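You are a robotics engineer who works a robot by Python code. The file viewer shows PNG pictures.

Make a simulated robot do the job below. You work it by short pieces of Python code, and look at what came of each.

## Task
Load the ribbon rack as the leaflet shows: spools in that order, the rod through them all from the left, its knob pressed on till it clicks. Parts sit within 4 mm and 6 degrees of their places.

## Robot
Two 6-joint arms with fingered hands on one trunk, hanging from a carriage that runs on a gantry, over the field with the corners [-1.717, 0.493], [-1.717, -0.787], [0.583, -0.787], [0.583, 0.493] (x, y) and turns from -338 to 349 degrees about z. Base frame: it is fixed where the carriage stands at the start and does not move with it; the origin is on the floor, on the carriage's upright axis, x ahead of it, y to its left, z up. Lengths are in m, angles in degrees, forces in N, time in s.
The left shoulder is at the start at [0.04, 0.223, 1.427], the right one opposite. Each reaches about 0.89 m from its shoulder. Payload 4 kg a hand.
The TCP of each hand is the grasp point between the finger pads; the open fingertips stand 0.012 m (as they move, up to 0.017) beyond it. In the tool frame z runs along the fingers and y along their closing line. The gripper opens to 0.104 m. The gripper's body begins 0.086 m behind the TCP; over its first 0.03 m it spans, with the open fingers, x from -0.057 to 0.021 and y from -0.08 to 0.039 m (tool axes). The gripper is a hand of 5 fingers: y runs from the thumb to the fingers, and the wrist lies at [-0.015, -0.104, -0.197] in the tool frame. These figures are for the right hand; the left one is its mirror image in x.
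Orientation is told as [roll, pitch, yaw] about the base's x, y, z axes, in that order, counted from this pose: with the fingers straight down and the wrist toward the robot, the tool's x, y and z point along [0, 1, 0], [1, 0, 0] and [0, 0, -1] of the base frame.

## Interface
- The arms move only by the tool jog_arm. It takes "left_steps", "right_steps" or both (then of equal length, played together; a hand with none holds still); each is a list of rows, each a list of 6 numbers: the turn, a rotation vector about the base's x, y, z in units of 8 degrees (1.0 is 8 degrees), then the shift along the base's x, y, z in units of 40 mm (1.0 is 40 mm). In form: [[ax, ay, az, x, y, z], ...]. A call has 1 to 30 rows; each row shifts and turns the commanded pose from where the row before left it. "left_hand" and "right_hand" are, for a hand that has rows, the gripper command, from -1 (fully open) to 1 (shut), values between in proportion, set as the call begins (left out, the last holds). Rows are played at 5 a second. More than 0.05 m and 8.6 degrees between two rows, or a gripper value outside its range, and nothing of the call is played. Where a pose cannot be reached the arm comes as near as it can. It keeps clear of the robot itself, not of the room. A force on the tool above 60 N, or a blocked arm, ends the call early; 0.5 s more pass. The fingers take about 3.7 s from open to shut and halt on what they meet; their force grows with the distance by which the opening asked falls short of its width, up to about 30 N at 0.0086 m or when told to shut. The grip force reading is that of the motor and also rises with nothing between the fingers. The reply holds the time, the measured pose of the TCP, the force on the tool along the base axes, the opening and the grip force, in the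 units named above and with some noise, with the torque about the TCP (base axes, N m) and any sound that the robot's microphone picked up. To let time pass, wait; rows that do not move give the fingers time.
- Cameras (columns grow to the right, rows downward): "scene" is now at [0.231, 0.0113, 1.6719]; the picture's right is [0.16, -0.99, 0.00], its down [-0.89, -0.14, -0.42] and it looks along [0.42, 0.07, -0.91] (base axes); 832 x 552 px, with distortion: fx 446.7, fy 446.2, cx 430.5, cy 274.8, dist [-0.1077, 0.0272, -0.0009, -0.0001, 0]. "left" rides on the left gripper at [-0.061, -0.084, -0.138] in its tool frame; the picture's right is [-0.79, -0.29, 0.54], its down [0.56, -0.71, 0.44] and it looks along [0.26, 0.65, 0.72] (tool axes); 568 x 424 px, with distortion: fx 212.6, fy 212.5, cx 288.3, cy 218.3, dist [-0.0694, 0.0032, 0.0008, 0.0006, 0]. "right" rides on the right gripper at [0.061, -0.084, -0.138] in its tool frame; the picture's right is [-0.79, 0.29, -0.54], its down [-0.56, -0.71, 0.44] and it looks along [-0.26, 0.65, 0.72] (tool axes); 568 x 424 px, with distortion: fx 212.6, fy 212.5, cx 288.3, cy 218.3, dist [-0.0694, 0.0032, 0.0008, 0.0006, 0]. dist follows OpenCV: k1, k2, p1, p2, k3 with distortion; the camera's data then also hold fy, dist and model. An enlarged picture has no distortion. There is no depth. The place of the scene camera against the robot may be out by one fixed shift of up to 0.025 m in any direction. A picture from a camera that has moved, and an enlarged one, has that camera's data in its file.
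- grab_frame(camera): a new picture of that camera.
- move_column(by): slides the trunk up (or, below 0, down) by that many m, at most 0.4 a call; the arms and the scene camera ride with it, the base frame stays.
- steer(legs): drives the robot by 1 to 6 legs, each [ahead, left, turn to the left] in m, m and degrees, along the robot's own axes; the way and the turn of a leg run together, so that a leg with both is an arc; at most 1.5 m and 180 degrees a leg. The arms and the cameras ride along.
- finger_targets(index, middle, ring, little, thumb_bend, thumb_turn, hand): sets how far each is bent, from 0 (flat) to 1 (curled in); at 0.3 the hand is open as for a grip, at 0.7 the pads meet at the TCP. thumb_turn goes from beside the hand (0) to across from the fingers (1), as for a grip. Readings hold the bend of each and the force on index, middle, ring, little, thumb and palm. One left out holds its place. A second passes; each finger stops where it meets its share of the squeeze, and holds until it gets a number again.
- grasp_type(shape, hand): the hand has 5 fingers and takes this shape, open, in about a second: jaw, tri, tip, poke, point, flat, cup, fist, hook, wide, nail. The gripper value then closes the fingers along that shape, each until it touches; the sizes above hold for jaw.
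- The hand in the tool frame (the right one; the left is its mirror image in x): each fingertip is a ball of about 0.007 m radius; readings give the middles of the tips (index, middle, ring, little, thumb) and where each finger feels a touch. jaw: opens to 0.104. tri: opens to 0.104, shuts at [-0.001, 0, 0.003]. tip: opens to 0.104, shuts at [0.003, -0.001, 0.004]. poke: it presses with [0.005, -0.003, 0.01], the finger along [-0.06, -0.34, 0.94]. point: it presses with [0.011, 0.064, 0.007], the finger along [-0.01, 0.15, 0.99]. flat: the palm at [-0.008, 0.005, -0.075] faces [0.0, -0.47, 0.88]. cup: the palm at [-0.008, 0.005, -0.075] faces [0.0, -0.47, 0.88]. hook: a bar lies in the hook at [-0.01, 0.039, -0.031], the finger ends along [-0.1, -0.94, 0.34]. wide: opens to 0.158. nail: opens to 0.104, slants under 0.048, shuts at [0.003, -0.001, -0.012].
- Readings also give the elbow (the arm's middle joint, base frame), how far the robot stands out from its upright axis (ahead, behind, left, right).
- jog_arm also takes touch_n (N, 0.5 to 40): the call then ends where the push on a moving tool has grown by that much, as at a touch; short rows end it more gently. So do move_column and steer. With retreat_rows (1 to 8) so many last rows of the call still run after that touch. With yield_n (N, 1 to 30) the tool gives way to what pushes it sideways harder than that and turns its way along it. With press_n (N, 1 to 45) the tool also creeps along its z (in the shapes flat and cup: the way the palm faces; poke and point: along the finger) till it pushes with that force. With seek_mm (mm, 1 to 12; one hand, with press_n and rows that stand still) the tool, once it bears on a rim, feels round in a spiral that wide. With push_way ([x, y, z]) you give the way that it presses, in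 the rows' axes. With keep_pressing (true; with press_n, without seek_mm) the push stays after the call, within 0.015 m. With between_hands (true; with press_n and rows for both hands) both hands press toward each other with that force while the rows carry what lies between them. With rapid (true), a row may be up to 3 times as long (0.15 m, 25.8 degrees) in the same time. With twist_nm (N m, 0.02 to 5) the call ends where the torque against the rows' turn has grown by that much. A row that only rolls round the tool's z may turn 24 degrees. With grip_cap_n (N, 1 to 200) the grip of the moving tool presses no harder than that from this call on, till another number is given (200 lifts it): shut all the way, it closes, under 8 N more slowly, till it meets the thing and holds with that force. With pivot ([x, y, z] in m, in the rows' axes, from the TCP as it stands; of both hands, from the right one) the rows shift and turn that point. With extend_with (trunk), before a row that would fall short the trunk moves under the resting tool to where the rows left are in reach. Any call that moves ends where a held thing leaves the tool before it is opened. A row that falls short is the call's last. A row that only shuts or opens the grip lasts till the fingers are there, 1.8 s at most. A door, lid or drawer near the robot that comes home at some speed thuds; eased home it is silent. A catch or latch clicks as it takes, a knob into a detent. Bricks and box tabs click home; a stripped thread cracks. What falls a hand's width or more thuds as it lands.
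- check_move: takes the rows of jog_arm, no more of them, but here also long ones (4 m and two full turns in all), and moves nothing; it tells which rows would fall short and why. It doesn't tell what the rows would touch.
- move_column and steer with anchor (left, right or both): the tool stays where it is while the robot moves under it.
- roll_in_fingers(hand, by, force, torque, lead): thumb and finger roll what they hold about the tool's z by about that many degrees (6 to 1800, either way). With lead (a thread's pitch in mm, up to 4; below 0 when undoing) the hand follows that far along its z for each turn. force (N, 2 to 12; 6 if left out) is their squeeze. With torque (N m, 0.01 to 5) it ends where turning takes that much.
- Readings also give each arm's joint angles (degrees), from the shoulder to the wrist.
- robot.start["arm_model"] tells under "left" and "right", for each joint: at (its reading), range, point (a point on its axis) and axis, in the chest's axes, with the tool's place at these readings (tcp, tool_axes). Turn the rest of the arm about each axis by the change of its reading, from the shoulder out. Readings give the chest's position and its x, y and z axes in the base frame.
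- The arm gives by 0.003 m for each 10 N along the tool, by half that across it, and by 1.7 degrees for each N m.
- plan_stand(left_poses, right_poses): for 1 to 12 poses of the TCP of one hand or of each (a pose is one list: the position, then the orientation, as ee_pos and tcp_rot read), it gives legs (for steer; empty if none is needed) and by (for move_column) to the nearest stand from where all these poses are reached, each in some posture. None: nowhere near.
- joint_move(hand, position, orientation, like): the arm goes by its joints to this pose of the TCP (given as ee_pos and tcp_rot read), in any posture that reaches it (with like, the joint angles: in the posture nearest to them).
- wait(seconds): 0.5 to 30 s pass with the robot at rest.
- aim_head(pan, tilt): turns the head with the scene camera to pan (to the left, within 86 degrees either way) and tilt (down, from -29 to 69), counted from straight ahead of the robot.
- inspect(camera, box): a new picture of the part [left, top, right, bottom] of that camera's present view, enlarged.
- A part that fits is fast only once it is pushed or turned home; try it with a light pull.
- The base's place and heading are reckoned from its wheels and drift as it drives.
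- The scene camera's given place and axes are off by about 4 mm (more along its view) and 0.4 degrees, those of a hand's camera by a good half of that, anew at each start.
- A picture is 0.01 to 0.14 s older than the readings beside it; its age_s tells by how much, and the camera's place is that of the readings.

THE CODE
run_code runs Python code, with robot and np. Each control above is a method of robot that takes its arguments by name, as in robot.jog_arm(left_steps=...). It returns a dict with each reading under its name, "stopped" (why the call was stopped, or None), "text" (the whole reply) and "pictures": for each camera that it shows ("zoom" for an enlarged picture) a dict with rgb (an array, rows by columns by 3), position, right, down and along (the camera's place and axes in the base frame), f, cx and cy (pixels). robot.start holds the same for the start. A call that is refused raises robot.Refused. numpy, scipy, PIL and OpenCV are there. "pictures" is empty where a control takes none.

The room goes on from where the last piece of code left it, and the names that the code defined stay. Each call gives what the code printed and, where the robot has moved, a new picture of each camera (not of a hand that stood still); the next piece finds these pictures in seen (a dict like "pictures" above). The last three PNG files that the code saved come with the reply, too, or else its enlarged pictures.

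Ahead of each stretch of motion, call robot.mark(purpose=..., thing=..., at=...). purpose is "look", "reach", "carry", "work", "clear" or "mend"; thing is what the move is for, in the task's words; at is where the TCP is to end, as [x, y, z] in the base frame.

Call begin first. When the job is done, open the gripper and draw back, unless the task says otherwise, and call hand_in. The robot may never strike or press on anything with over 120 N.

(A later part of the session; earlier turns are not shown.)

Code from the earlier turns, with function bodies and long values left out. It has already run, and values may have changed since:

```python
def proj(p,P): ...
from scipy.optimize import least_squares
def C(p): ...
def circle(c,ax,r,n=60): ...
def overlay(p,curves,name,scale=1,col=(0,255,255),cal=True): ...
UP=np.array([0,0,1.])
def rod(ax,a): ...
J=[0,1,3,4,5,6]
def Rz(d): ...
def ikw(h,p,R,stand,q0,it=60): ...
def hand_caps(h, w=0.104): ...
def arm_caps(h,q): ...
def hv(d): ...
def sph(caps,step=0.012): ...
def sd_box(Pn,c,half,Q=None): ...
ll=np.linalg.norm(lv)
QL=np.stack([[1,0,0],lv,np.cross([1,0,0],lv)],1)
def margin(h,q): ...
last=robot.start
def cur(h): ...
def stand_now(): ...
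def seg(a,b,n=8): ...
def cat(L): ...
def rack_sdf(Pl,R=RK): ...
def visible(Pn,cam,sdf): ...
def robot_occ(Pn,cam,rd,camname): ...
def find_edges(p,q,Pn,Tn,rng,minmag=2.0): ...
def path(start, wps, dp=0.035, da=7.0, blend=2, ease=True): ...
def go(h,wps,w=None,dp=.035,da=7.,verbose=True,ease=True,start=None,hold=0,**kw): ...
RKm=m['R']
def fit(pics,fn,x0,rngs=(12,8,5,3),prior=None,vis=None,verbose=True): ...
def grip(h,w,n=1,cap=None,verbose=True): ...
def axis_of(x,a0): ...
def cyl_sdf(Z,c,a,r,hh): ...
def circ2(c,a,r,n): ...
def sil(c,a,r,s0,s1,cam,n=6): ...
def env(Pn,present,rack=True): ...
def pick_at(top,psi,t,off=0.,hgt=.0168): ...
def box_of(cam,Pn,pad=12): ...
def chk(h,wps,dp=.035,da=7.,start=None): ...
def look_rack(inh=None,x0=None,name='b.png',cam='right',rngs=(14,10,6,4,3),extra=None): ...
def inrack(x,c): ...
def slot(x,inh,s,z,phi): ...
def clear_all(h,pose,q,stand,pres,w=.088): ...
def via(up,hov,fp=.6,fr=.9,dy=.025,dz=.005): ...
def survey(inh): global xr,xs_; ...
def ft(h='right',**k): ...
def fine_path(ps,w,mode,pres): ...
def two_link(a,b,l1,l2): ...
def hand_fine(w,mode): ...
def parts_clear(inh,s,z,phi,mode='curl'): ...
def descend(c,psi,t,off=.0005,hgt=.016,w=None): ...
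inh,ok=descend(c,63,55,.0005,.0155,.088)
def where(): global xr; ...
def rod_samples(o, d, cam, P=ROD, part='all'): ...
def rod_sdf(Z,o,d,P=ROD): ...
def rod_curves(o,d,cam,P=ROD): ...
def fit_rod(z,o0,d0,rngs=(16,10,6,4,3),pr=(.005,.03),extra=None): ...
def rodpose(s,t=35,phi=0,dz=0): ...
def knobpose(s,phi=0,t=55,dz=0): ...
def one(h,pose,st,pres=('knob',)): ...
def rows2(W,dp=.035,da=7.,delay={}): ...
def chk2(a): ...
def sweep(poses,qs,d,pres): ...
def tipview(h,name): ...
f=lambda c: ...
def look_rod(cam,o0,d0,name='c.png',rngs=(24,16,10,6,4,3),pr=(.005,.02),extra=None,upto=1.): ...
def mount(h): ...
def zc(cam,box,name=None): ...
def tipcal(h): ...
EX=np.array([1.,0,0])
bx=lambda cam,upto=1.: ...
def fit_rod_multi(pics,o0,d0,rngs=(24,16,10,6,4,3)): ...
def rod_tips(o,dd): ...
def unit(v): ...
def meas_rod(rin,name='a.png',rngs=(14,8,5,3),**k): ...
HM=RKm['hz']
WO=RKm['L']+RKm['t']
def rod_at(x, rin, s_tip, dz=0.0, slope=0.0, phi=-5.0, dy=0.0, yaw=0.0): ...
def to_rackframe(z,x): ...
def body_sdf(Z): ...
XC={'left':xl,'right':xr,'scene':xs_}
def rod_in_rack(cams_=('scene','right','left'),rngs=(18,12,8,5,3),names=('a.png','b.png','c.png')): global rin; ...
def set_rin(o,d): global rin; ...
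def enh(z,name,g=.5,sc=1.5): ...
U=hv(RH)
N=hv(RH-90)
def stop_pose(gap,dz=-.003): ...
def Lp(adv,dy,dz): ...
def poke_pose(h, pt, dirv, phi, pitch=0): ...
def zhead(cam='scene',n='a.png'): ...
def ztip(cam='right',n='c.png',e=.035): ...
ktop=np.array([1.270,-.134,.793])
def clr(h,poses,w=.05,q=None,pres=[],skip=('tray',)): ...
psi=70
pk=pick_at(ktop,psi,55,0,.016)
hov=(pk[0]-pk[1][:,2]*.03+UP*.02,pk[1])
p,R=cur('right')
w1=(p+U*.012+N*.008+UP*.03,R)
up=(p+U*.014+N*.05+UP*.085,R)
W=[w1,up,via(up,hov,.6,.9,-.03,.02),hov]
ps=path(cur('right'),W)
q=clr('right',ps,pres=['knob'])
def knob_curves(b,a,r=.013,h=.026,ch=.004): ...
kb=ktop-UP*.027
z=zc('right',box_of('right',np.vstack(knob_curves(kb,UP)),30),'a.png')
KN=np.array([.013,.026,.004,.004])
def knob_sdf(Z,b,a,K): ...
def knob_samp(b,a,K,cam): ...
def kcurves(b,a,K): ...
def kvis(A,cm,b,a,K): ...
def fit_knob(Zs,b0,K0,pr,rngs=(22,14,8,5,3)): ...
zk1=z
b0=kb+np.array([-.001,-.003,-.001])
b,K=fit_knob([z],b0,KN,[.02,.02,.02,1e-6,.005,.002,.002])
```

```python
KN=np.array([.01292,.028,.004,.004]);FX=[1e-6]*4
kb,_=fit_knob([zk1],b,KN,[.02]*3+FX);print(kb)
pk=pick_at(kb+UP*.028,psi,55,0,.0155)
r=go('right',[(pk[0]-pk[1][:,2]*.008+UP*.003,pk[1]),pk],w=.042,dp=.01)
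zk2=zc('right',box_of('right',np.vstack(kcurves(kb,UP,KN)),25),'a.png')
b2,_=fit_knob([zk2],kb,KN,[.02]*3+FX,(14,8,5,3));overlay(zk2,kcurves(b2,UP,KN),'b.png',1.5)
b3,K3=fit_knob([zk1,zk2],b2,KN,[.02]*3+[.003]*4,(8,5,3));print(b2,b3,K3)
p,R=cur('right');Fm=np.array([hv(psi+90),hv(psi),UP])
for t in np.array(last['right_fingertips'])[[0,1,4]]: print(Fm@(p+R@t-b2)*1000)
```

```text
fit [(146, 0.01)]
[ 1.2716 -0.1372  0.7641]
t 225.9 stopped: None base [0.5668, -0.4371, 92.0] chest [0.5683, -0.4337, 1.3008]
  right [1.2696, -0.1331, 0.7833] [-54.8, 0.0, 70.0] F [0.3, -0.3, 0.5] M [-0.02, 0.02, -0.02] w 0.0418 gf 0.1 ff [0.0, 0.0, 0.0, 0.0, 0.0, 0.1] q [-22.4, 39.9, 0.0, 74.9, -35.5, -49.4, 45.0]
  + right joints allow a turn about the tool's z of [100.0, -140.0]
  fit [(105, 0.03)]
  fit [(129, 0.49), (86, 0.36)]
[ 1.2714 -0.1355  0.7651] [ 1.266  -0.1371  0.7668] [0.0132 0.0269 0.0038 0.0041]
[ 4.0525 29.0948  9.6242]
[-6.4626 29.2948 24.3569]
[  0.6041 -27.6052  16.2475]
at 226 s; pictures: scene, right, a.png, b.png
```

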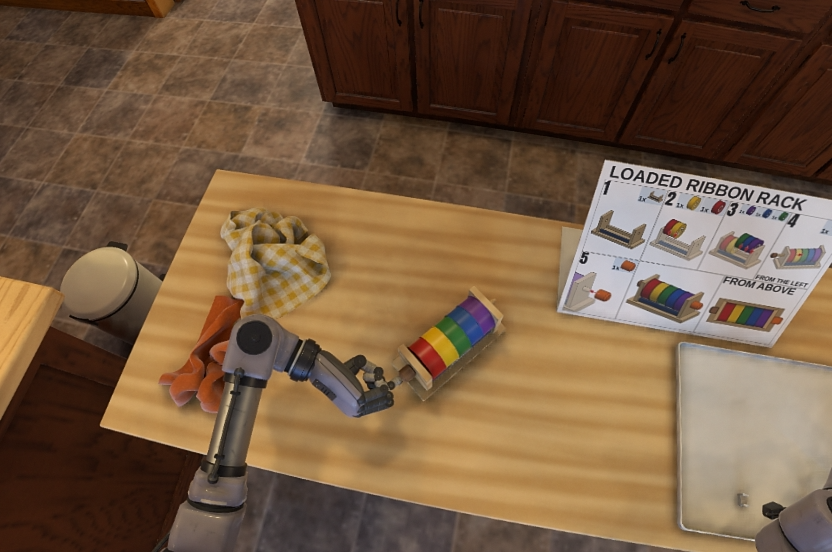

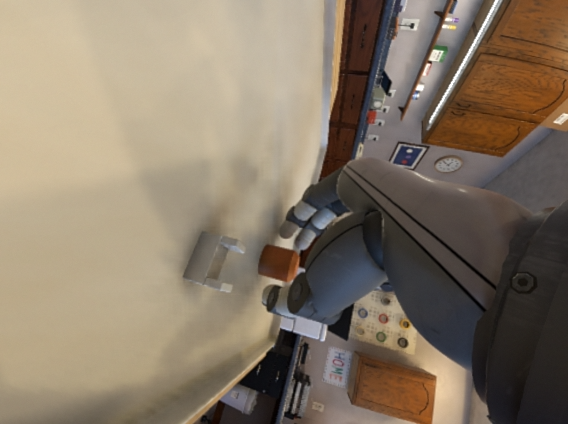

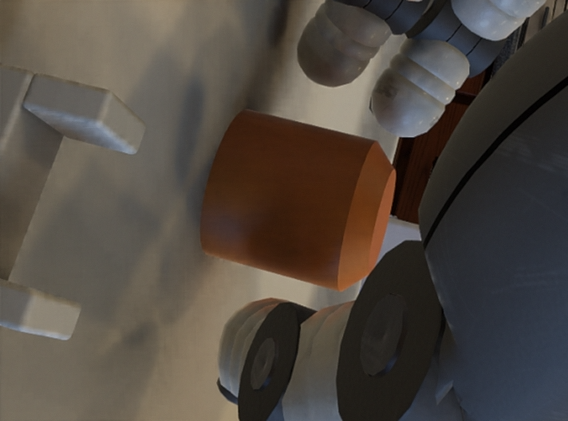

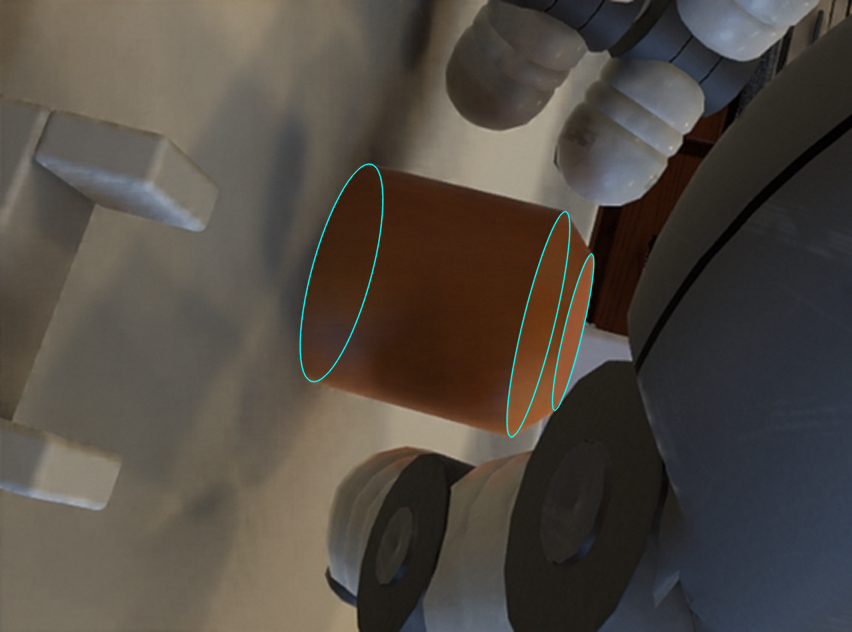

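```python
p,R=cur('right')
r=go('right',[(p-UP*.0012-hv(psi)*.0005,R)],w=.032,ease=False)
r=grip('right',0.,n=1,cap=10)
if min(r['right_finger forces'][i] for i in (4,))<3: r=grip('right',0.,n=3)
print(r.get('right_touch'))
def look_knob(b0,a0,name='b.png',cam='right',rngs=(10,6,4,3),pa=.05,extra=None,pad=25):
    z=zc(cam,box_of(cam,np.vstack(kcurves(b0,a0,KN)),pad));cm=C(z)['position']
    vis=lambda x,A,c:kvis(A,c,x[:3],axis_of(x[3:],a0),KN)&(visible(A,c,extra) if extra else True)
    x=fit([z],lambda x:knob_samp(x[:3],axis_of(x[3:],a0),KN,cm),np.r_[b0,0,0],rngs,np.array([.005]*3+[pa]*2),vis);b,a=x[:3],axis_of(x[3:],a0)
    if name: overlay(z,kcurves(b,a,KN),name,1.5)
    p,R=cur('right');print('  knob',b,a,'in tool',R.T@(b-p),R.T@a);return b,a
b,a=look_knob(b2,UP)
p,R=cur('right')
for t in np.array(last['right_fingertips'])[[0,1,4]]: print(Fm@(p+R@t-b)*1000)
```

```text
t 227.1 stopped: None base [0.5668, -0.4371, 92.0] chest [0.5683, -0.4337, 1.3008]
  right [1.2694, -0.1338, 0.7817] [-54.8, 0.0, 70.0] F [-0.4, 0.6, -1.0] M [0.0, 0.0, 0.0] w 0.0355 gf 1.9 ff [0.2, 0.0, 0.0, 0.1, 0.1, 0.1] q [-22.2, 39.8, 0.0, 74.5, -35.8, -49.2, 45.2]
  + left_touch [[-0.0019, 0.0003, 0.0106], None, None, None, None]
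  + right joints allow a turn about the tool's z of [100.0, -140.0]
t 228.6 stopped: None base [0.5668, -0.4371, 92.0] chest [0.5683, -0.4338, 1.3008]
  right [1.2693, -0.1338, 0.7816] [-54.8, 0.0, 70.0] F [0.4, -0.5, 0.5] M [0.0, 0.01, -0.02] w 0.0198 gf 7.6 ff [2.0, 3.7, 0.0, 0.0, 5.8, 0.1] q [-22.2, 39.8, 0.0, 74.5, -35.8, -49.2, 45.2]
  + left_mean force [-0.08, -0.41, 0.08]
  + left_touch [[-0.0019, 0.0025, 0.0096], None, None, None, None]
  + right_mean force [0.08, -0.07, 0.23]
  + right_touch [[0.0056, 0.0102, 0.0065], [-0.0087, 0.011, 0.0033], None, None, [-0.0004, -0.0126, 0.0043]]
  + right joints allow a turn about the tool's z of [100.0, -140.0]
  tips [[0.0076, 0.0145, 0.0038], [-0.0095, 0.016, 0.0045], [-0.0257, -0.0069, -0.0607], [-0.0425, -0.01, -0.0644], [0.0005, -0.0191, 0.0036]] [0.64, 0.63, 0.98, 0.99, 0.62, 1.0]
[[0.0056, 0.0102, 0.0065], [-0.0087, 0.011, 0.0033], None, None, [-0.0004, -0.0126, 0.0043]]
  fit [(69, 0.23)]
  knob [ 1.2729 -0.1369  0.7652] [-0.0231 -0.0011  0.9997] in tool [ 0.0108 -0.0017  0.0131] [-0.8046 -0.009  -0.5937]
[ 5.7224 16.2043  7.9631]
[-4.7066 17.7043 21.5328]
[  1.7932 -17.3957  13.8802]
at 229 s; pictures: scene, right, b.png
```

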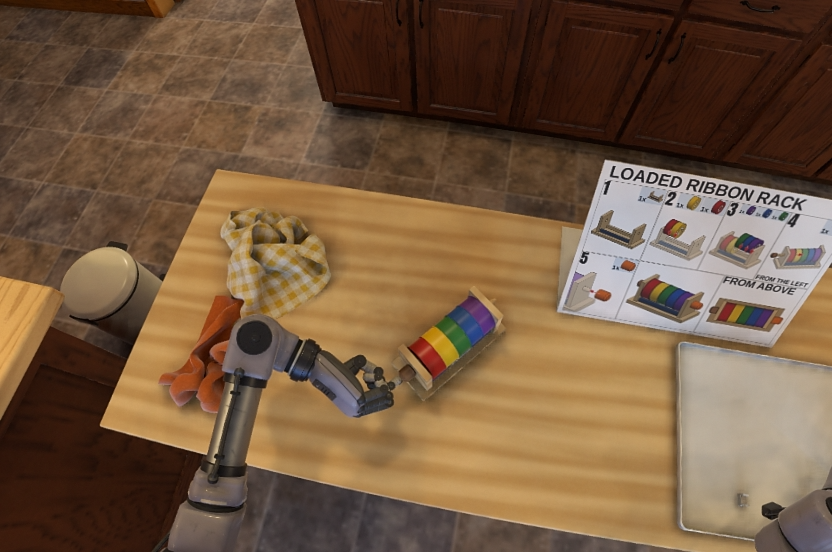

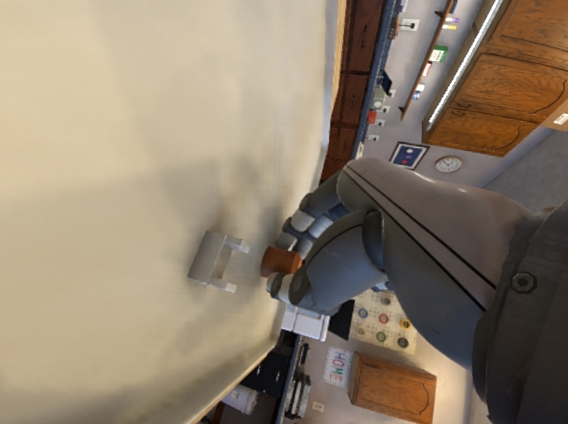

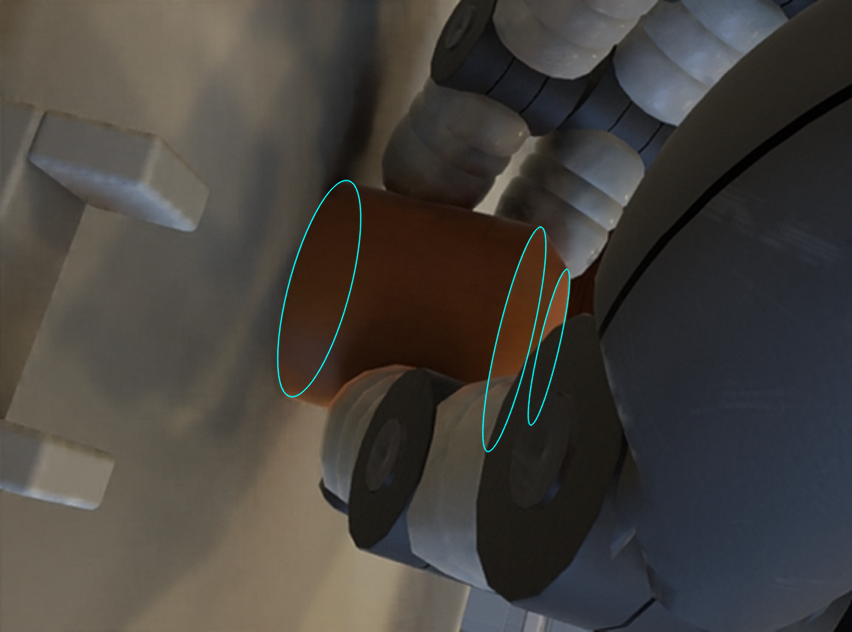

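```python
p,R=cur('right');kin=(R.T@(b-p),R.T@UP);print(kin)
xr_=XC['right'];TIP=WO+.0212
for phi in (0,10,15,20,25,35):
    pre=slot(xr_,kin,TIP+.005,HM-.0005,phi);up0=(p+UP*.05-R[:,2]*.01,R)
    abv=(pre[0]+N*.05+UP*.06-U*.005,pre[1])
    W=[up0,via(abv,up0,.6,.9,-.03,.025),abv,pre];ps=path(cur('right'),W,.03,6.);print(phi,chk('right',W,.033,6.5),len(ps));q=clr('right',ps,w=.02);print(q.round(0),margin('right',q))
```

```text
(array([ 0.0108, -0.0017,  0.0131]), array([-0.8171, -0.    , -0.5764]))
0 True 31
table:18@0 leaf:11@30 stand:43@30 rim:41@0 rack:25@28 rodtip:10@29 spools:37@28 rests:27@0 of 31
[ 36.  -3.  57.  47. -88. -35.] 20.083178269679237
10 True 32
table:18@0 leaf:8@31 stand:36@31 rim:41@0 rack:26@30 rodtip:11@31 spools:37@29 rests:27@0 of 32
[ 33.  -0.  60.  57. -85. -41.] 22.88165322924408
15 True 32
table:18@0 leaf:7@31 stand:33@31 rim:41@0 rack:26@30 rodtip:11@31 spools:38@29 rests:27@0 of 32
[ 32.   1.  60.  62. -83. -45.] 24.261822328723756
20 True 32
table:18@0 leaf:6@31 stand:30@31 rim:42@0 rack:26@30 rodtip:11@31 spools:38@30 rests:28@0 of 32
[ 31.   3.  60.  68. -82. -49.] 25.58741458020293
25 True 33
table:18@0 leaf:5@32 stand:27@32 rim:41@0 rack:26@31 rodtip:11@32 spools:38@31 rests:27@0 of 33
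[ 30.   4.  58.  74. -81. -54.] 26.826615220200885
Traceback (most recent call last):
  File "code112", line 6, in <module>
    W=[up0,via(abv,up0,.6,.9,-.03,.025),abv,pre];ps=path(cur('right'),W,.03,6.);print(phi,chk('right',W,.033,6.5),len(ps));q=clr('right',ps,w=.02);print(q.round(0),margin('right',q))
                                                                                          ~~~^^^^^^^^^^^^^^^^^^^^
  File "code33", line 3, in chk
    s=cur(h);t=robot.check_move(**{h+'_steps':rows(s,path(s,wps,dp,da))})['text'];ok=t.startswith('every row is in reach')
               ~~~~~~~~~~~~~~~~^^^^^^^^^^^^^^^^^^^^^^^^^^^^^^^^^^^^^^^^^^
Refused: the rows must be a list of 1 to 30 entries
at 229 s; pictures: scene
```

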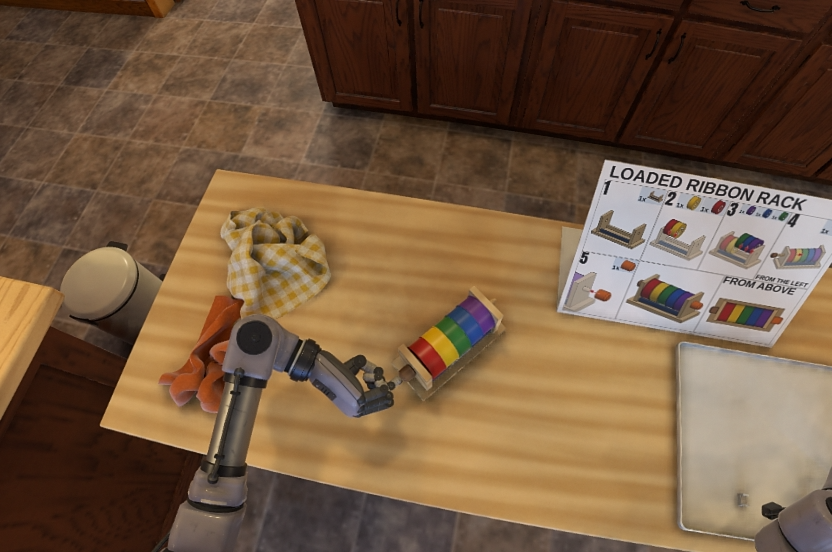

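```python
print(QL,ll)
cL=np.array([.948,.205,.9]);cor=np.array([cL+QL@np.array([sx*.215,sy*ll/2,0]) for sx,sy in ((-1,-1),(1,-1),(1,1),(-1,1),(-1,-1))]);print(cor)
z=zc('scene',[520,130,832,380]);overlay(z,[cor],'a.png',1.2)
st=stand_now();q=np.array([36,-3,57,47,-88,-35.])
for phi in (40,30,20,10,0,-10,-20,-30,-40,-50,-60):
    pre=slot(xr_,kin,TIP+.005,HM-.0005,phi);q2,e=ikw('right',*pre,st,q);A,r_=sph(arm_caps('right',q2));A=A@Rz(st[2]).T+[st[0],st[1],st[3]];D=env(A,[],False)['leaf']-r_;i=D.argmin()
    print(phi,round(e,4),q2.round(0),round(D[i]*1000),A[i],r_[i],clear_all('right',pre,q2,st,[],.02))
```

```text
[[ 1.      0.      0.    ]
 [ 0.      0.5018 -0.865 ]
 [ 0.      0.865   0.5018]] 0.30289932320822377
[[0.733 0.129 0.769]
 [1.163 0.129 0.769]
 [1.163 0.281 1.031]
 [0.733 0.281 1.031]
 [0.733 0.129 0.769]]
40 0.0 [ 32.   7.  47.  91. -81. -74.] 13 [0.7909 0.1176 0.8715] 0.045 arm:leaf13 cam:table105 hand:leaf2
30 0.0 [ 30.   5.  56.  79. -80. -60.] 19 [0.7828 0.1241 0.8935] 0.045 arm:leaf19 cam:rack110 hand:leaf4
20 0.0 [ 31.   3.  60.  68. -82. -49.] 21 [0.7719 0.1328 0.9134] 0.045 arm:leaf21 cam:rack110 hand:leaf6
10 0.0001 [ 33.  -0.  60.  57. -85. -41.] 21 [0.7584 0.1435 0.9307] 0.045 arm:leaf21 cam:rack113 hand:leaf8
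0 0.0 [ 36.  -3.  57.  47. -88. -35.] 17 [0.7429 0.1561 0.9446] 0.045 arm:leaf17 cam:leaf114 hand:leaf11
-10 0.0 [ 41.  -6.  50.  37. -90. -30.] 10 [0.7256 0.1699 0.9548] 0.045 arm:leaf10 cam:leaf111 hand:rack11
-20 0.0 [ 48.  -8.  37.  29. -90. -27.] 4 [0.7501 0.1938 0.9976] 0.052 arm:leaf4 cam:leaf110 hand:rack11
-30 0.0092 [ 56. -10.  21.  23. -87. -24.] -2 [0.7284 0.2059 1.0077] 0.052 arm:leaf-2 cam:leaf113 hand:rack11
-40 0.0296 [ 53. -12.  27.  15. -95. -16.] 9 [0.713  0.2041 1.0189] 0.052 arm:leaf9 cam:leaf119 hand:rack11
-50 0.0523 [  53.  -13.   27.    9. -101.  -10.] 18 [0.6997 0.2026 1.0242] 0.052 arm:leaf18 cam:rack122 hand:rack11
-60 0.0766 [  53.  -14.   27.    4. -107.   -4.] 26 [0.6889 0.1997 1.0253] 0.052 arm:leaf26 cam:rack117 hand:rack11
at 229 s; pictures: a.png
```

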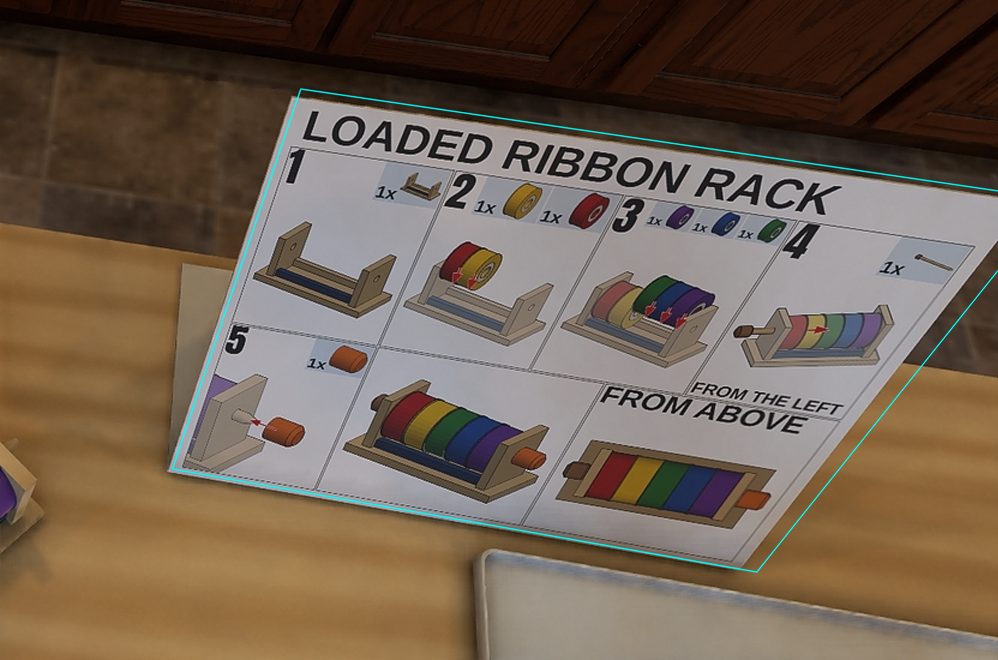

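```python
TAX=unit([.115,-.065,-.112]);KPHI=8
def kslot(x,kin,s,tilt=0,dy=0,dz=0,phi=None):
    p_,R_=slot(x,kin,s,HM-.0005+dz,KPHI if phi is None else phi);m=p_+R_@kin[0]+rod(UP,x[3])[:,1]*dy;R_=rod(TAX,np.radians(tilt))@R_;return m-R_@kin[0],R_
p,R=cur('right');pre=kslot(xr_,kin,TIP+.007,5);up0=(p+UP*.055-R[:,2]*.008,R);abv=(pre[0]+N*.05+UP*.055,pre[1])
W=[up0,via(abv,up0,.6,.9,-.03,.025),abv,pre];ps=path(cur('right'),W,.032,6.3);print(chk('right',W,.032,6.3),len(ps));q=clr('right',ps,w=.02);print(q.round(0))
for a_ in ps[:3]+ps[-5:]: print(a_[0],inrack(xr_,a_[0]+a_[1]@kin[0])-[TIP,0,HM])
clr('right',path(pre,[kslot(xr_,kin,TIP-.007),kslot(xr_,kin,WO)],.003),w=.02,q=q);
```

```text
True 29
table:19@0 leaf:16@28 stand:44@28 rim:43@0 rack:29@28 rodtip:13@28 spools:41@28 rests:29@0 of 29
[ 29.  -1.  68.  52. -84. -37.]
[ 1.2677 -0.1332  0.7974] [ 0.2238 -0.6649 -0.0429]
[ 1.2578 -0.1305  0.8225] [ 0.2197 -0.6554 -0.0178]
[ 1.2365 -0.1251  0.8366] [ 0.2105 -0.6353 -0.0038]
[0.6927 0.0798 0.8809] [ 0.0155 -0.0774  0.0499]
[0.6722 0.0912 0.8726] [ 0.0113 -0.0547  0.0422]
[0.6523 0.1029 0.8619] [ 0.0078 -0.0322  0.0321]
[0.635  0.1158 0.8409] [ 0.007  -0.0107  0.0112]
[0.6266 0.1225 0.8291] [ 0.007   0.     -0.0005]
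table:52@7 leaf:17@0 stand:44@0 rack:0@10 rodtip:2@10 spools:12@10 of 11
at 229 s; pictures: scene
```

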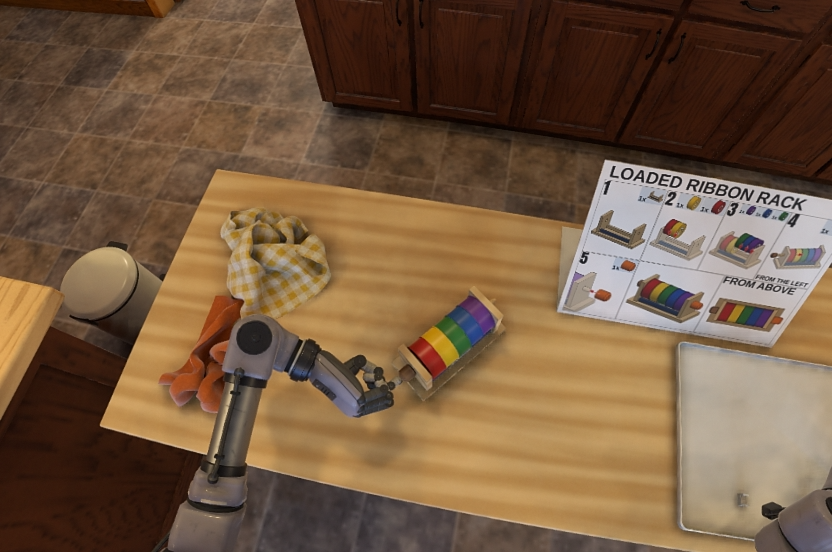

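```python
robot.mark(purpose='carry',thing='knob',at=[float(v) for v in pre[0]])
r=go('right',W,dp=.032,da=6.3);print(r.get('right_touch'))
p,R=cur('right');b,a=look_knob(p+R@kin[0],R@kin[1])
XC['right']=look_rack(None,XC['right'],cam='right',name=None,rngs=(9,5,3));print(inrack(XC['right'],b)-[TIP,0,HM],rod(UP,XC['right'][3]).T@a)
ztip('scene','a.png',.06);z=ztip('right','c.png',.06)
```

```text
t 235.3 stopped: None base [0.5668, -0.4371, 92.0] chest [0.5683, -0.4337, 1.3008]
  right [0.6268, 0.1209, 0.8289] [31.1, -8.6, 138.7] F [0.3, 0.9, 0.0] M [0.02, 0.0, -0.02] w 0.0181 gf 10.2 ff [3.2, 6.1, 0.1, 0.0, 9.2, 0.0] q [28.8, -1.4, 0.0, 68.2, 51.3, -83.6, -37.4]
  + left_touch [[-0.0025, -0.0045, 0.0081], None, None, None, None]
  + right_touch [[0.0048, 0.01, 0.006], [-0.0092, 0.0104, 0.0028], None, None, [-0.0005, -0.0129, 0.0043]]
  + right joints allow a turn about the tool's z of [40.0, -30.0]
[[0.0048, 0.01, 0.006], [-0.0092, 0.0104, 0.0028], None, None, [-0.0005, -0.0129, 0.0043]]
  fit [(68, 0.03)]
  knob [0.6173 0.1083 0.8223] [0.6737 0.725  0.1432] in tool [ 0.0102 -0.0021  0.0136] [-0.7718 -0.0059 -0.6358]
  fit [(117, 0.25)]
  rack right [ 0.5479  0.0228 -0.0043] 51.4766325943339
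[ 0.0049 -0.001  -0.001 ] [ 0.9868 -0.0755  0.1432]
at 235 s; pictures: scene, right, b.png, a.png, c.png
```

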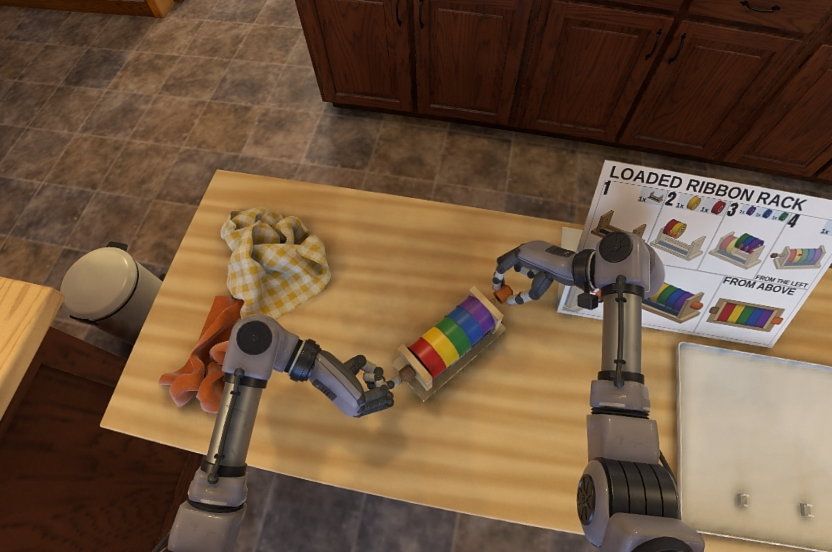

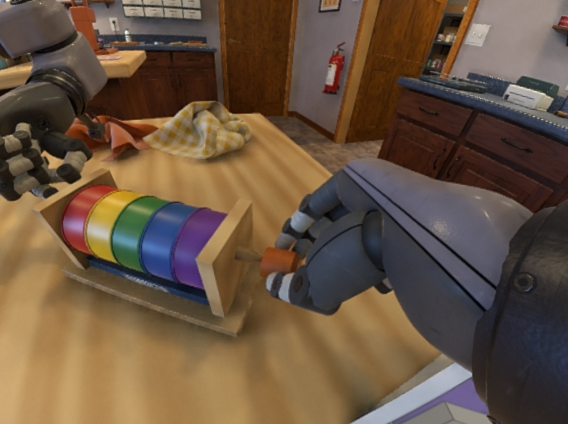

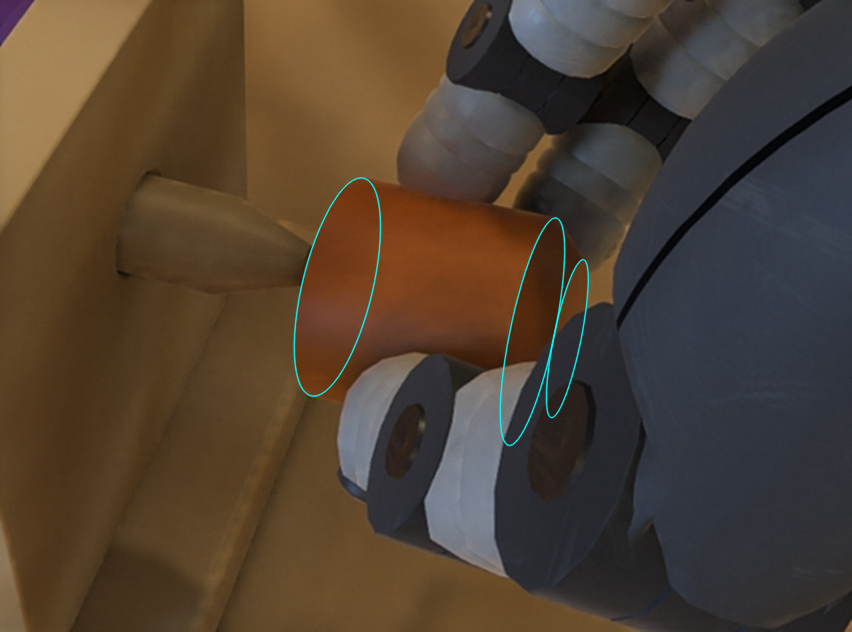

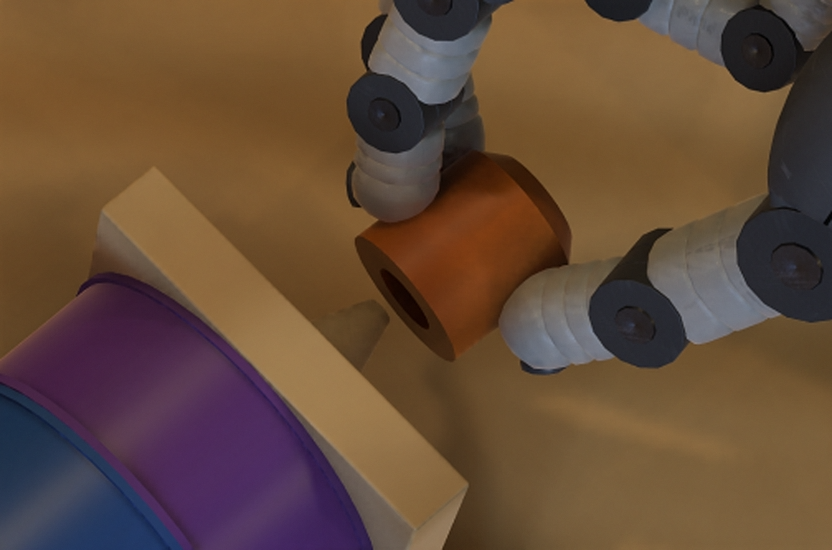

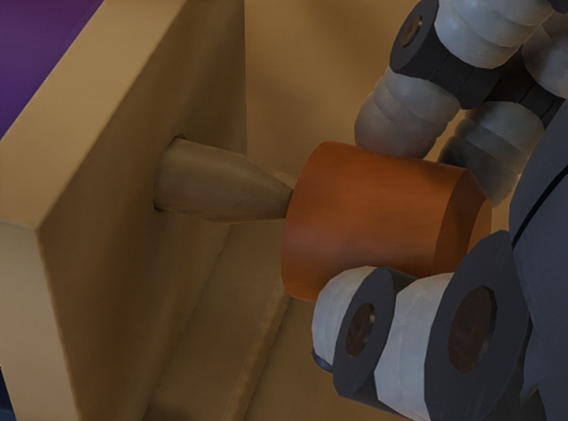

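```python
def tip_samp(t,cam):
    # t: rod tip centre in rack frame
    L_=sil(t,EX,.006,WO+.001-t[0],-.011,cam,10)
    a1=sil(t-EX*.01,EX,.006,0,1e-4,cam,2);a2=sil(t,EX,.0024,0,1e-4,cam,2)
    for u,v in zip(a1,a2): L_.append(seg(u[0][0]*.9+v[0][0]*.1,u[0][0]*.1+v[0][0]*.9,10))
    L_.append(circ2(t,EX,.0024,16));return cat(L_)
def tip_sdf(Z,t):
    d=Z-t;rr=np.hypot(d[:,1],d[:,2]);return np.max([rr-.006,d[:,0],(rr-.0024+d[:,0]*.36)*.94],0)
def knob_in_rack(b0,a0,t0,cams_=('scene','right'),rngs=(12,8,5,3),names=('a.png','b.png'),tipfit=True,occ=True):
    Z=[]
    for cam in cams_:
        XC[cam]=x=look_rack(None,XC[cam],cam=cam,name=None,rngs=(9,5,3));z=ztip(cam,None,b0[0]-WO+.035);Z.append((z,x,to_rackframe(z,x)))
    v=np.r_[b0,0,0,t0];v0=v.copy()
    S=lambda v,cm:cat([knob_samp(v[:3],axis_of(v[3:5],a0),KN,cm)]+([circ2(v[:3],axis_of(v[3:5],a0),.0062,24),tip_samp(v[5:],cm)] if tipfit else []))
    for rng in rngs:
        D=[];b,a=v[:3],axis_of(v[3:5],a0)
        for z,x,q in Z:
            A,Tn=S(v,q['position']);e,nn,ok=find_edges(z,q,A,Tn,rng,1.0)
            ok&=kvis(A,q['position'],b,a,KN)&visible(A,q['position'],lambda W:np.min([knob_sdf(W,b,a,KN),body_sdf(W),tip_sdf(W,v[5:])],0))
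            if occ: ok&=robot_occ(A@rod(UP,x[3]).T+x[:3],C(z)['position'],z['rd'],z['cam'])
            D.append((q,e,nn,ok))
        def f(v,det=False):
            r=[((proj(q,S(v,q['position'])[0])-e)*nn).sum(1)[ok] for q,e,nn,ok in D]
            if det: return r
            r=np.concatenate(r)/max(1,rng/4);return np.r_[np.sign(r)*np.sqrt(np.log1p(r*r))*.5,(v-v0)/np.array([.003]*3+[.05]*2+[.002]*3)]
        v=least_squares(f,v,x_scale=.001,max_nfev=20).x
    b,a,t=v[:3],axis_of(v[3:5],a0),v[5:];print('  knobfit',[(len(u),round(float(np.median(np.abs(u))),2) if len(u) else 0) for u in f(v,True)])
    for (z,x,q),n in zip(Z,names):
        if n: overlay(dict(q,rgb=z['rgb']),kcurves(b,a,KN)+([circle(t,EX,.0024),circle(t-EX*.01,EX,.006),circle(b,a,.0062)] if tipfit else []),n,1.2 if z['cam']=='scene' else 1.7,cal=False)
    H=np.array([WO,0,HM]);print('  mouth',(b-H)*1000,'axis',a,'tip',(t-H)*1000);return b,a,t
x=XC['right'];kb_,ka_,kt_=knob_in_rack(inrack(x,b),rod(UP,x[3]).T@a,np.array([TIP,0,HM-.0005]))
```

```text
  fit [(110, 0.23)]
  rack scene [ 0.5432  0.022  -0.0005] 51.59813390158531
  fit [(115, 0.23)]
  rack right [ 0.5479  0.0227 -0.0043] 51.47977435016229
  knobfit [(173, 0.04), (121, 0.25)]
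  mouth [26.052  -0.6473 -1.3686] axis [ 0.9861 -0.0778  0.1466] tip [21.1806  0.4659 -0.7418]
at 235 s; pictures: a.png, b.png
```

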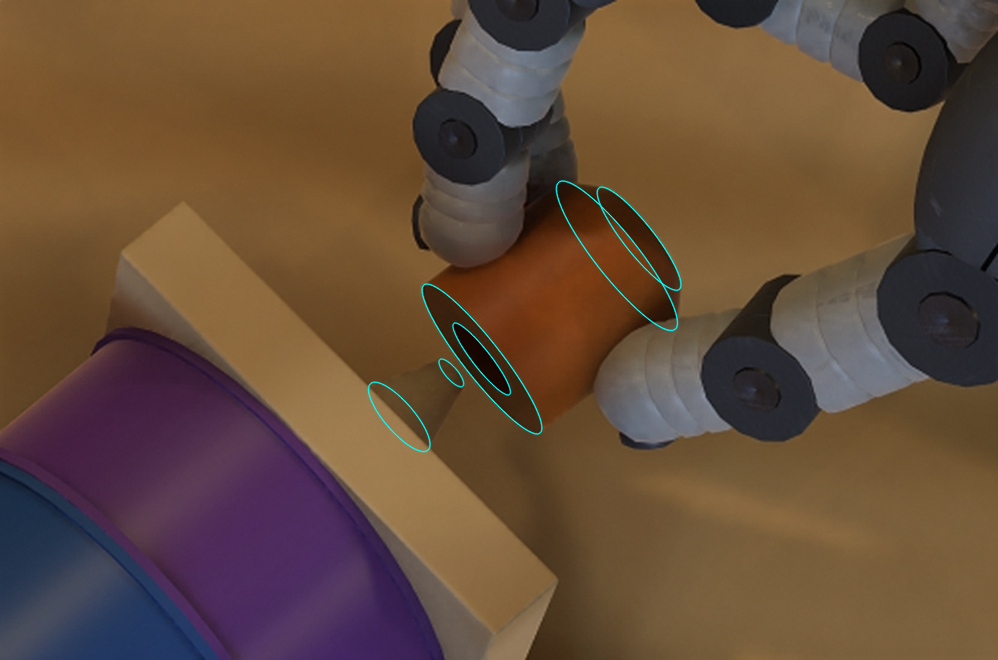

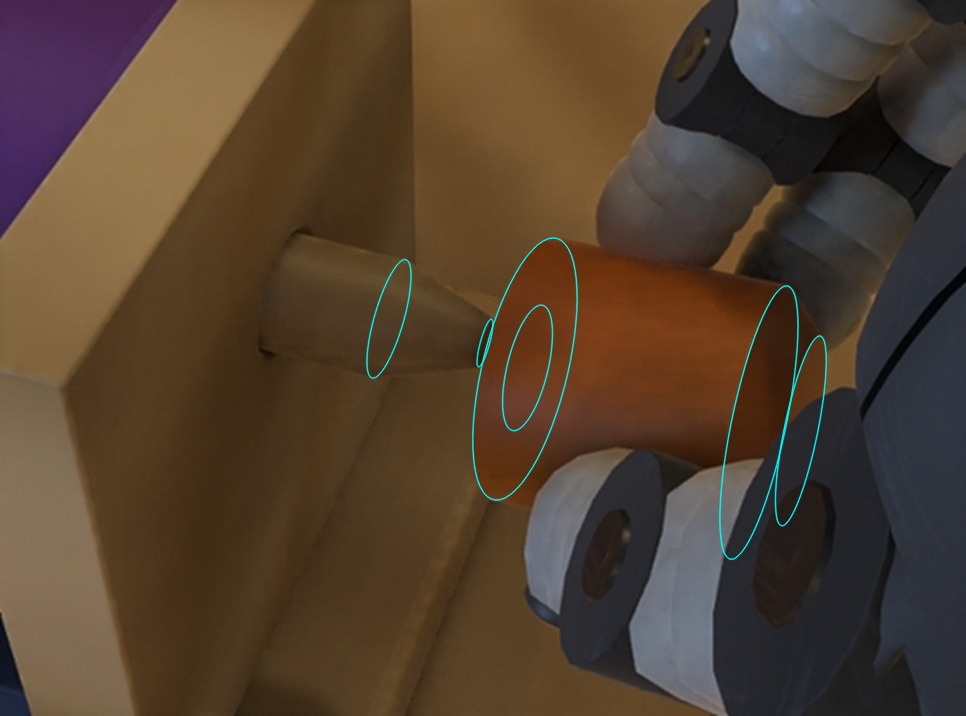

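```python
p,R=cur('right');x=XC['right'];Q=rod(UP,x[3]);kin=(R.T@(x[:3]+Q@kb_-p),R.T@Q@ka_);print(kin)
rv=np.cross(Q@ka_,Q[:,0]);ang=np.arcsin(np.linalg.norm(rv));rv=unit(rv);R0=R.copy();x0_=x.copy()
def kp(s,f=1.):
    R_=rod(rv,ang*f)@R0;return x0_[:3]+rod(UP,x0_[3])@np.array([WO+s,.0003,HM-.0007])-R_@kin[0],R_
W1=[kp(.021,.2),kp(.013,.6)];W2=[kp(.008,.85),kp(.003,1),kp(-.001,1)]
q=clr('right',path(cur('right'),W1+W2,.003,2),w=.02);ok=chk('right',W1+W2,.003,2);print(ok)
if ok:
    robot.mark(purpose='work',thing='knob',at=[float(v) for v in kp(.001)[0]])
    r=go('right',W1+W2,dp=.002,da=1.2,touch_n=4.,grip_cap_n=12)
    print(r['left_force'],r['left_finger forces'],r.get('right_touch'))
    p,R=cur('right');kb_,ka_,_=knob_in_rack(inrack(x,p+R@kin[0]),Q.T@R@kin[1],kt_,tipfit=False)
```

```text
(array([ 0.01  , -0.0019,  0.014 ]), array([-0.7695, -0.0076, -0.6386]))
table:48@23 leaf:-31@49 stand:29@78 rack:-0@79 rodtip:-5@15 spools:12@79 of 80
Traceback (most recent call last):
  File "code117", line 6, in <module>
    q=clr('right',path(cur('right'),W1+W2,.003,2),w=.02);ok=chk('right',W1+W2,.003,2);print(ok)
                                                            ~~~^^^^^^^^^^^^^^^^^^^^^^
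  File "code33", line 3, in chk
    s=cur(h);t=robot.check_move(**{h+'_steps':rows(s,path(s,wps,dp,da))})['text'];ok=t.startswith('every row is in reach')
               ~~~~~~~~~~~~~~~~^^^^^^^^^^^^^^^^^^^^^^^^^^^^^^^^^^^^^^^^^^
Refused: the rows must be a list of 1 to 30 entries
at 235 s; pictures: none, as the robot has not moved
```

```python
Rk0=R0.copy(); print(Rk0)
import types
used=set()
def names(co):
    s=set(co.co_names)
    for c_ in co.co_consts:
        if isinstance(c_,types.CodeType): s|=names(c_)
    return s
for k_,f_ in list(globals().items()):
    if isinstance(f_,types.FunctionType) and f_.__code__.co_filename.startswith('code'):
        for n_ in names(f_.__code__):
            if n_ in globals() and not callable(globals()[n_]) and not isinstance(globals()[n_],types.ModuleType): used.add((n_,k_))
d_={}
for n_,k_ in used: d_.setdefault(n_,[]).append(k_)
for n_ in sorted(d_): print(n_,d_[n_][:5])
```

```text
[[-0.5071 -0.7428 -0.4371]
 [-0.6943  0.6526 -0.3035]
 [ 0.5107  0.1495 -0.8466]]
B ['Lp']
CAL ['C']
EX ['bx', 'clr', 'body_sdf', 'knob_in_rack', 'rod_in_rack']
HM ['ztip', 'stop_pose', 'rod_at', 'rod_in_rack', 'zhead']
HZ ['rodpose', 'knobpose']
J ['sim', 'robot_occ', 'clr', 'jway']
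KN ['look_knob', 'knob_in_rack']
KPHI ['kslot']
MM ['one', 'jway', 'margin', 'ik', 'fk']
N ['poke_pose', 'handup', 'stop_pose']
OBS ['bundle']
P ['res']
PIV ['drift']
QL ['env']
R0 ['R2rpy', 'rpy2R', 'kp']
RH ['rodpose', 'stop_pose', 'knobpose', 'placepose']
RK ['bundle', 'unpack']
RKK ['unpack', 'bundle']
RKm ['wall_clear', 'parts_clear', 'body_sdf', 'clr', 'look_placed']
RL ['Lp']
ROD ['rod_at', 'rod_in_rack', 'fit_rod_multi', 'bx', 'look_rod']
T ['sweep', 'knob_in_rack', 'corr', 'R2rpy', 'drift']
TAX ['kslot']
T_ ['f']
U ['knobpose', 'Lp', 'placepose', 'place_at', 'rollU']
UP ['rod_at', 'bundle', 'rod_in_rack', 'poke_pose', 'tray_curves']
WO ['clr', 'ztip', 'stop_pose', 'rod_at', 'rod_in_rack']
X ['pickpose', 'to_pick', 'env']
XC ['ztip', 'rod_in_rack', 'zhead', 'set_rin', 'clr']
ang ['kp']
cams ['res', 'unpack']
inh ['where']
kin ['kp']
last ['leg_to', 'tipcal', 'upd', 'hand_fine', 'tips_on']
ll ['env']
m ['spools_now']
o0 ['bx']
obs ['f']
order ['model', 'spools_now']
pL ['Lp']
placed ['look_placed', 'look_rack']
present ['sim']
r_ ['knob_in_rack', 'fit_rod', 'model', 'path', 'rows']
rc ['placepose', 'env', 'place_at', 'look_rack', 'knobpose']
rdz ['look_rack']
rh ['env', 'look_rack']
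rin ['rod_in_rack', 'set_rin']
robot ['go', 'carry', 'grip', 'ft', 'upd']
rv ['kp']
x ['fit', 'fit_rod_multi', 'knob_in_rack', 'rod_in_rack', 'bundle']
x0_ ['kp']
xr ['where', 'fine_path', 'look_placed', 'lower', 'survey']
xs_ ['survey']
z ['f']
at 235 s; pictures: none, as the robot has not moved
```

```python
R0=np.array([[0,1,0],[1,0,0],[0,0,-1.]]);assert np.allclose(cur('right')[1],Rk0,atol=1e-6)
krv,kang=rv.copy(),float(ang)
def kp(s,f=1.):
    R_=rod(krv,kang*f)@Rk0;return x0_[:3]+rod(UP,x0_[3])@np.array([WO+s,.0003,HM-.0007])-R_@kin[0],R_
W1=[kp(.021,.2),kp(.013,.6)];W2=[kp(.008,.85),kp(.003,1),kp(-.001,1)]
ps=path(cur('right'),W1+W2,.002,1.2);q=clr('right',ps,w=.02);ok=chk('right',W1+W2,.002,1.2);print(ok,len(ps))
for a_ in ps: print((inrack(x0_,a_[0]+a_[1]@kin[0])-[WO,0,HM])*1000,Q.T@a_[1]@kin[1])
```

```text
table:51@13 leaf:17@7 stand:40@10 rack:-0@14 rodtip:2@13 spools:12@14 of 15
True 15
[25.0938 -0.4677 -1.2424] [ 0.9872 -0.0749  0.1411]
[23.1769 -0.123  -0.9997] [ 0.9891 -0.069   0.1299]
[21.2365  0.0629 -0.8702] [ 0.9911 -0.0623  0.1173]
[19.294   0.2149 -0.7635] [ 0.993  -0.0554  0.1044]
[17.3431  0.2914 -0.7096] [ 0.9947 -0.0481  0.0907]
[15.3858  0.3014 -0.7026] [ 0.9962 -0.0406  0.0764]
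[13.4314  0.3012 -0.7023] [ 0.9975 -0.033   0.0621]
[11.4822  0.3009 -0.7017] [ 0.9985 -0.0255  0.048 ]
[ 9.5402  0.3006 -0.7012] [ 0.9992 -0.0186  0.035 ]
[ 7.6048  0.3005 -0.7009] [ 0.9997 -0.0123  0.0232]
[ 5.6778  0.3003 -0.7005] [ 0.9999 -0.0072  0.0135]
[ 3.7609  0.3001 -0.7002] [ 1.     -0.0036  0.0068]
[ 1.8481  0.3    -0.7001] [ 1.     -0.0008  0.0015]
[-0.0522  0.3    -0.7   ] [ 1.  0. -0.]
[-1.   0.3 -0.7] [ 1.  0. -0.]
at 235 s; pictures: scene
```

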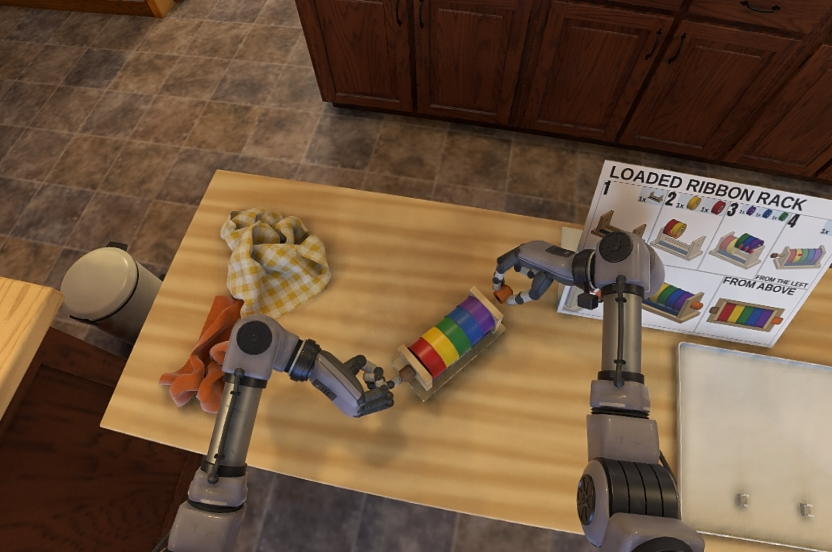

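```python
robot.mark(purpose='work',thing='knob',at=[float(v) for v in kp(.001)[0]])
r=go('right',W1+W2,dp=.002,da=1.2,touch_n=4.,grip_cap_n=12)
def kstate(names=('a.png','b.png')):
    global kb_,ka_
    r=last;print('  L',r['left_ee_pos'],r['left_force'],r['left_finger forces'],r.get('left_mean force'),'R',r.get('right_mean force'),r.get('right_touch'))
    x=XC['right'];Q=rod(UP,x[3]);p,R=cur('right');b0=inrack(x,p+R@kin[0]);print('  pred',(b0-[WO,0,HM])*1000,Q.T@R@kin[1])
    kb_,ka_,_=knob_in_rack(b0,Q.T@R@kin[1],kt_,tipfit=False,names=names,rngs=(18,12,8,5,3))
    x=XC['right'];Q=rod(UP,x[3]);print('  in tool',R.T@(x[:3]+Q@kb_-p),R.T@Q@ka_)
    for t in np.array(last['right_fingertips'])[[0,1,4]]: print('  tip',(inrack(x,p+R@t)-[WO,0,HM])*1000)
kstate();z=zhead('scene','c.png')
```

```text
t 238.7 stopped: None base [0.5668, -0.4371, 92.0] chest [0.5683, -0.4336, 1.3008]
  right [0.6103, 0.103, 0.8273] [39.3, -8.6, 141.9] F [2.2, 2.7, 0.6] M [0.0, 0.01, -0.01] w 0.0182 gf 11.6 ff [4.1, 7.3, 0.0, 0.0, 11.3, 0.0] q [31.9, -1.4, 0.0, 60.4, 57.2, -87.4, -38.6]
  + left_touch [[-0.0009, 0.0027, 0.01], None, None, None, None]
  + right_touch [[0.0049, 0.0105, 0.0059], [-0.0091, 0.0111, 0.0029], None, None, [-0.0007, -0.0134, 0.0038]]
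  + right joints allow a turn about the tool's z of [50.0, -20.0]
  + heard snap
  L [0.4714, -0.0667, 0.8285] [-1.3, -2.9, 0.7] [3.8, 0.0, 0.0, 0.1, 0.0, 0.0] None R None [[0.0049, 0.0105, 0.0059], [-0.0091, 0.0111, 0.0029], None, None, [-0.0007, -0.0134, 0.0038]]
  pred [ 0.9918 -0.1237 -0.6691] [ 1.     -0.0012  0.0056]
  fit [(110, 0.24)]
  rack scene [ 0.543   0.0223 -0.0003] 51.585331352865325
  fit [(106, 0.23)]
  rack right [ 0.5486  0.0226 -0.0034] 51.470701486829
  knobfit [(50, 0.25), (66, 0.27)]
  mouth [ 1.6687 -0.0558 -0.9875] axis [1.     0.0018 0.0056] tip [21.1806  0.4659 -0.7418]
  in tool [ 0.0097 -0.0024  0.0128] [-0.7698 -0.0048 -0.6383]
  tip [ 9.068  15.6026  7.3097]
  tip [21.6414 19.1131 -3.9102]
  tip [ 15.4614 -15.176   -2.1923]
at 240 s; pictures: scene, right, a.png, b.png, c.png
```

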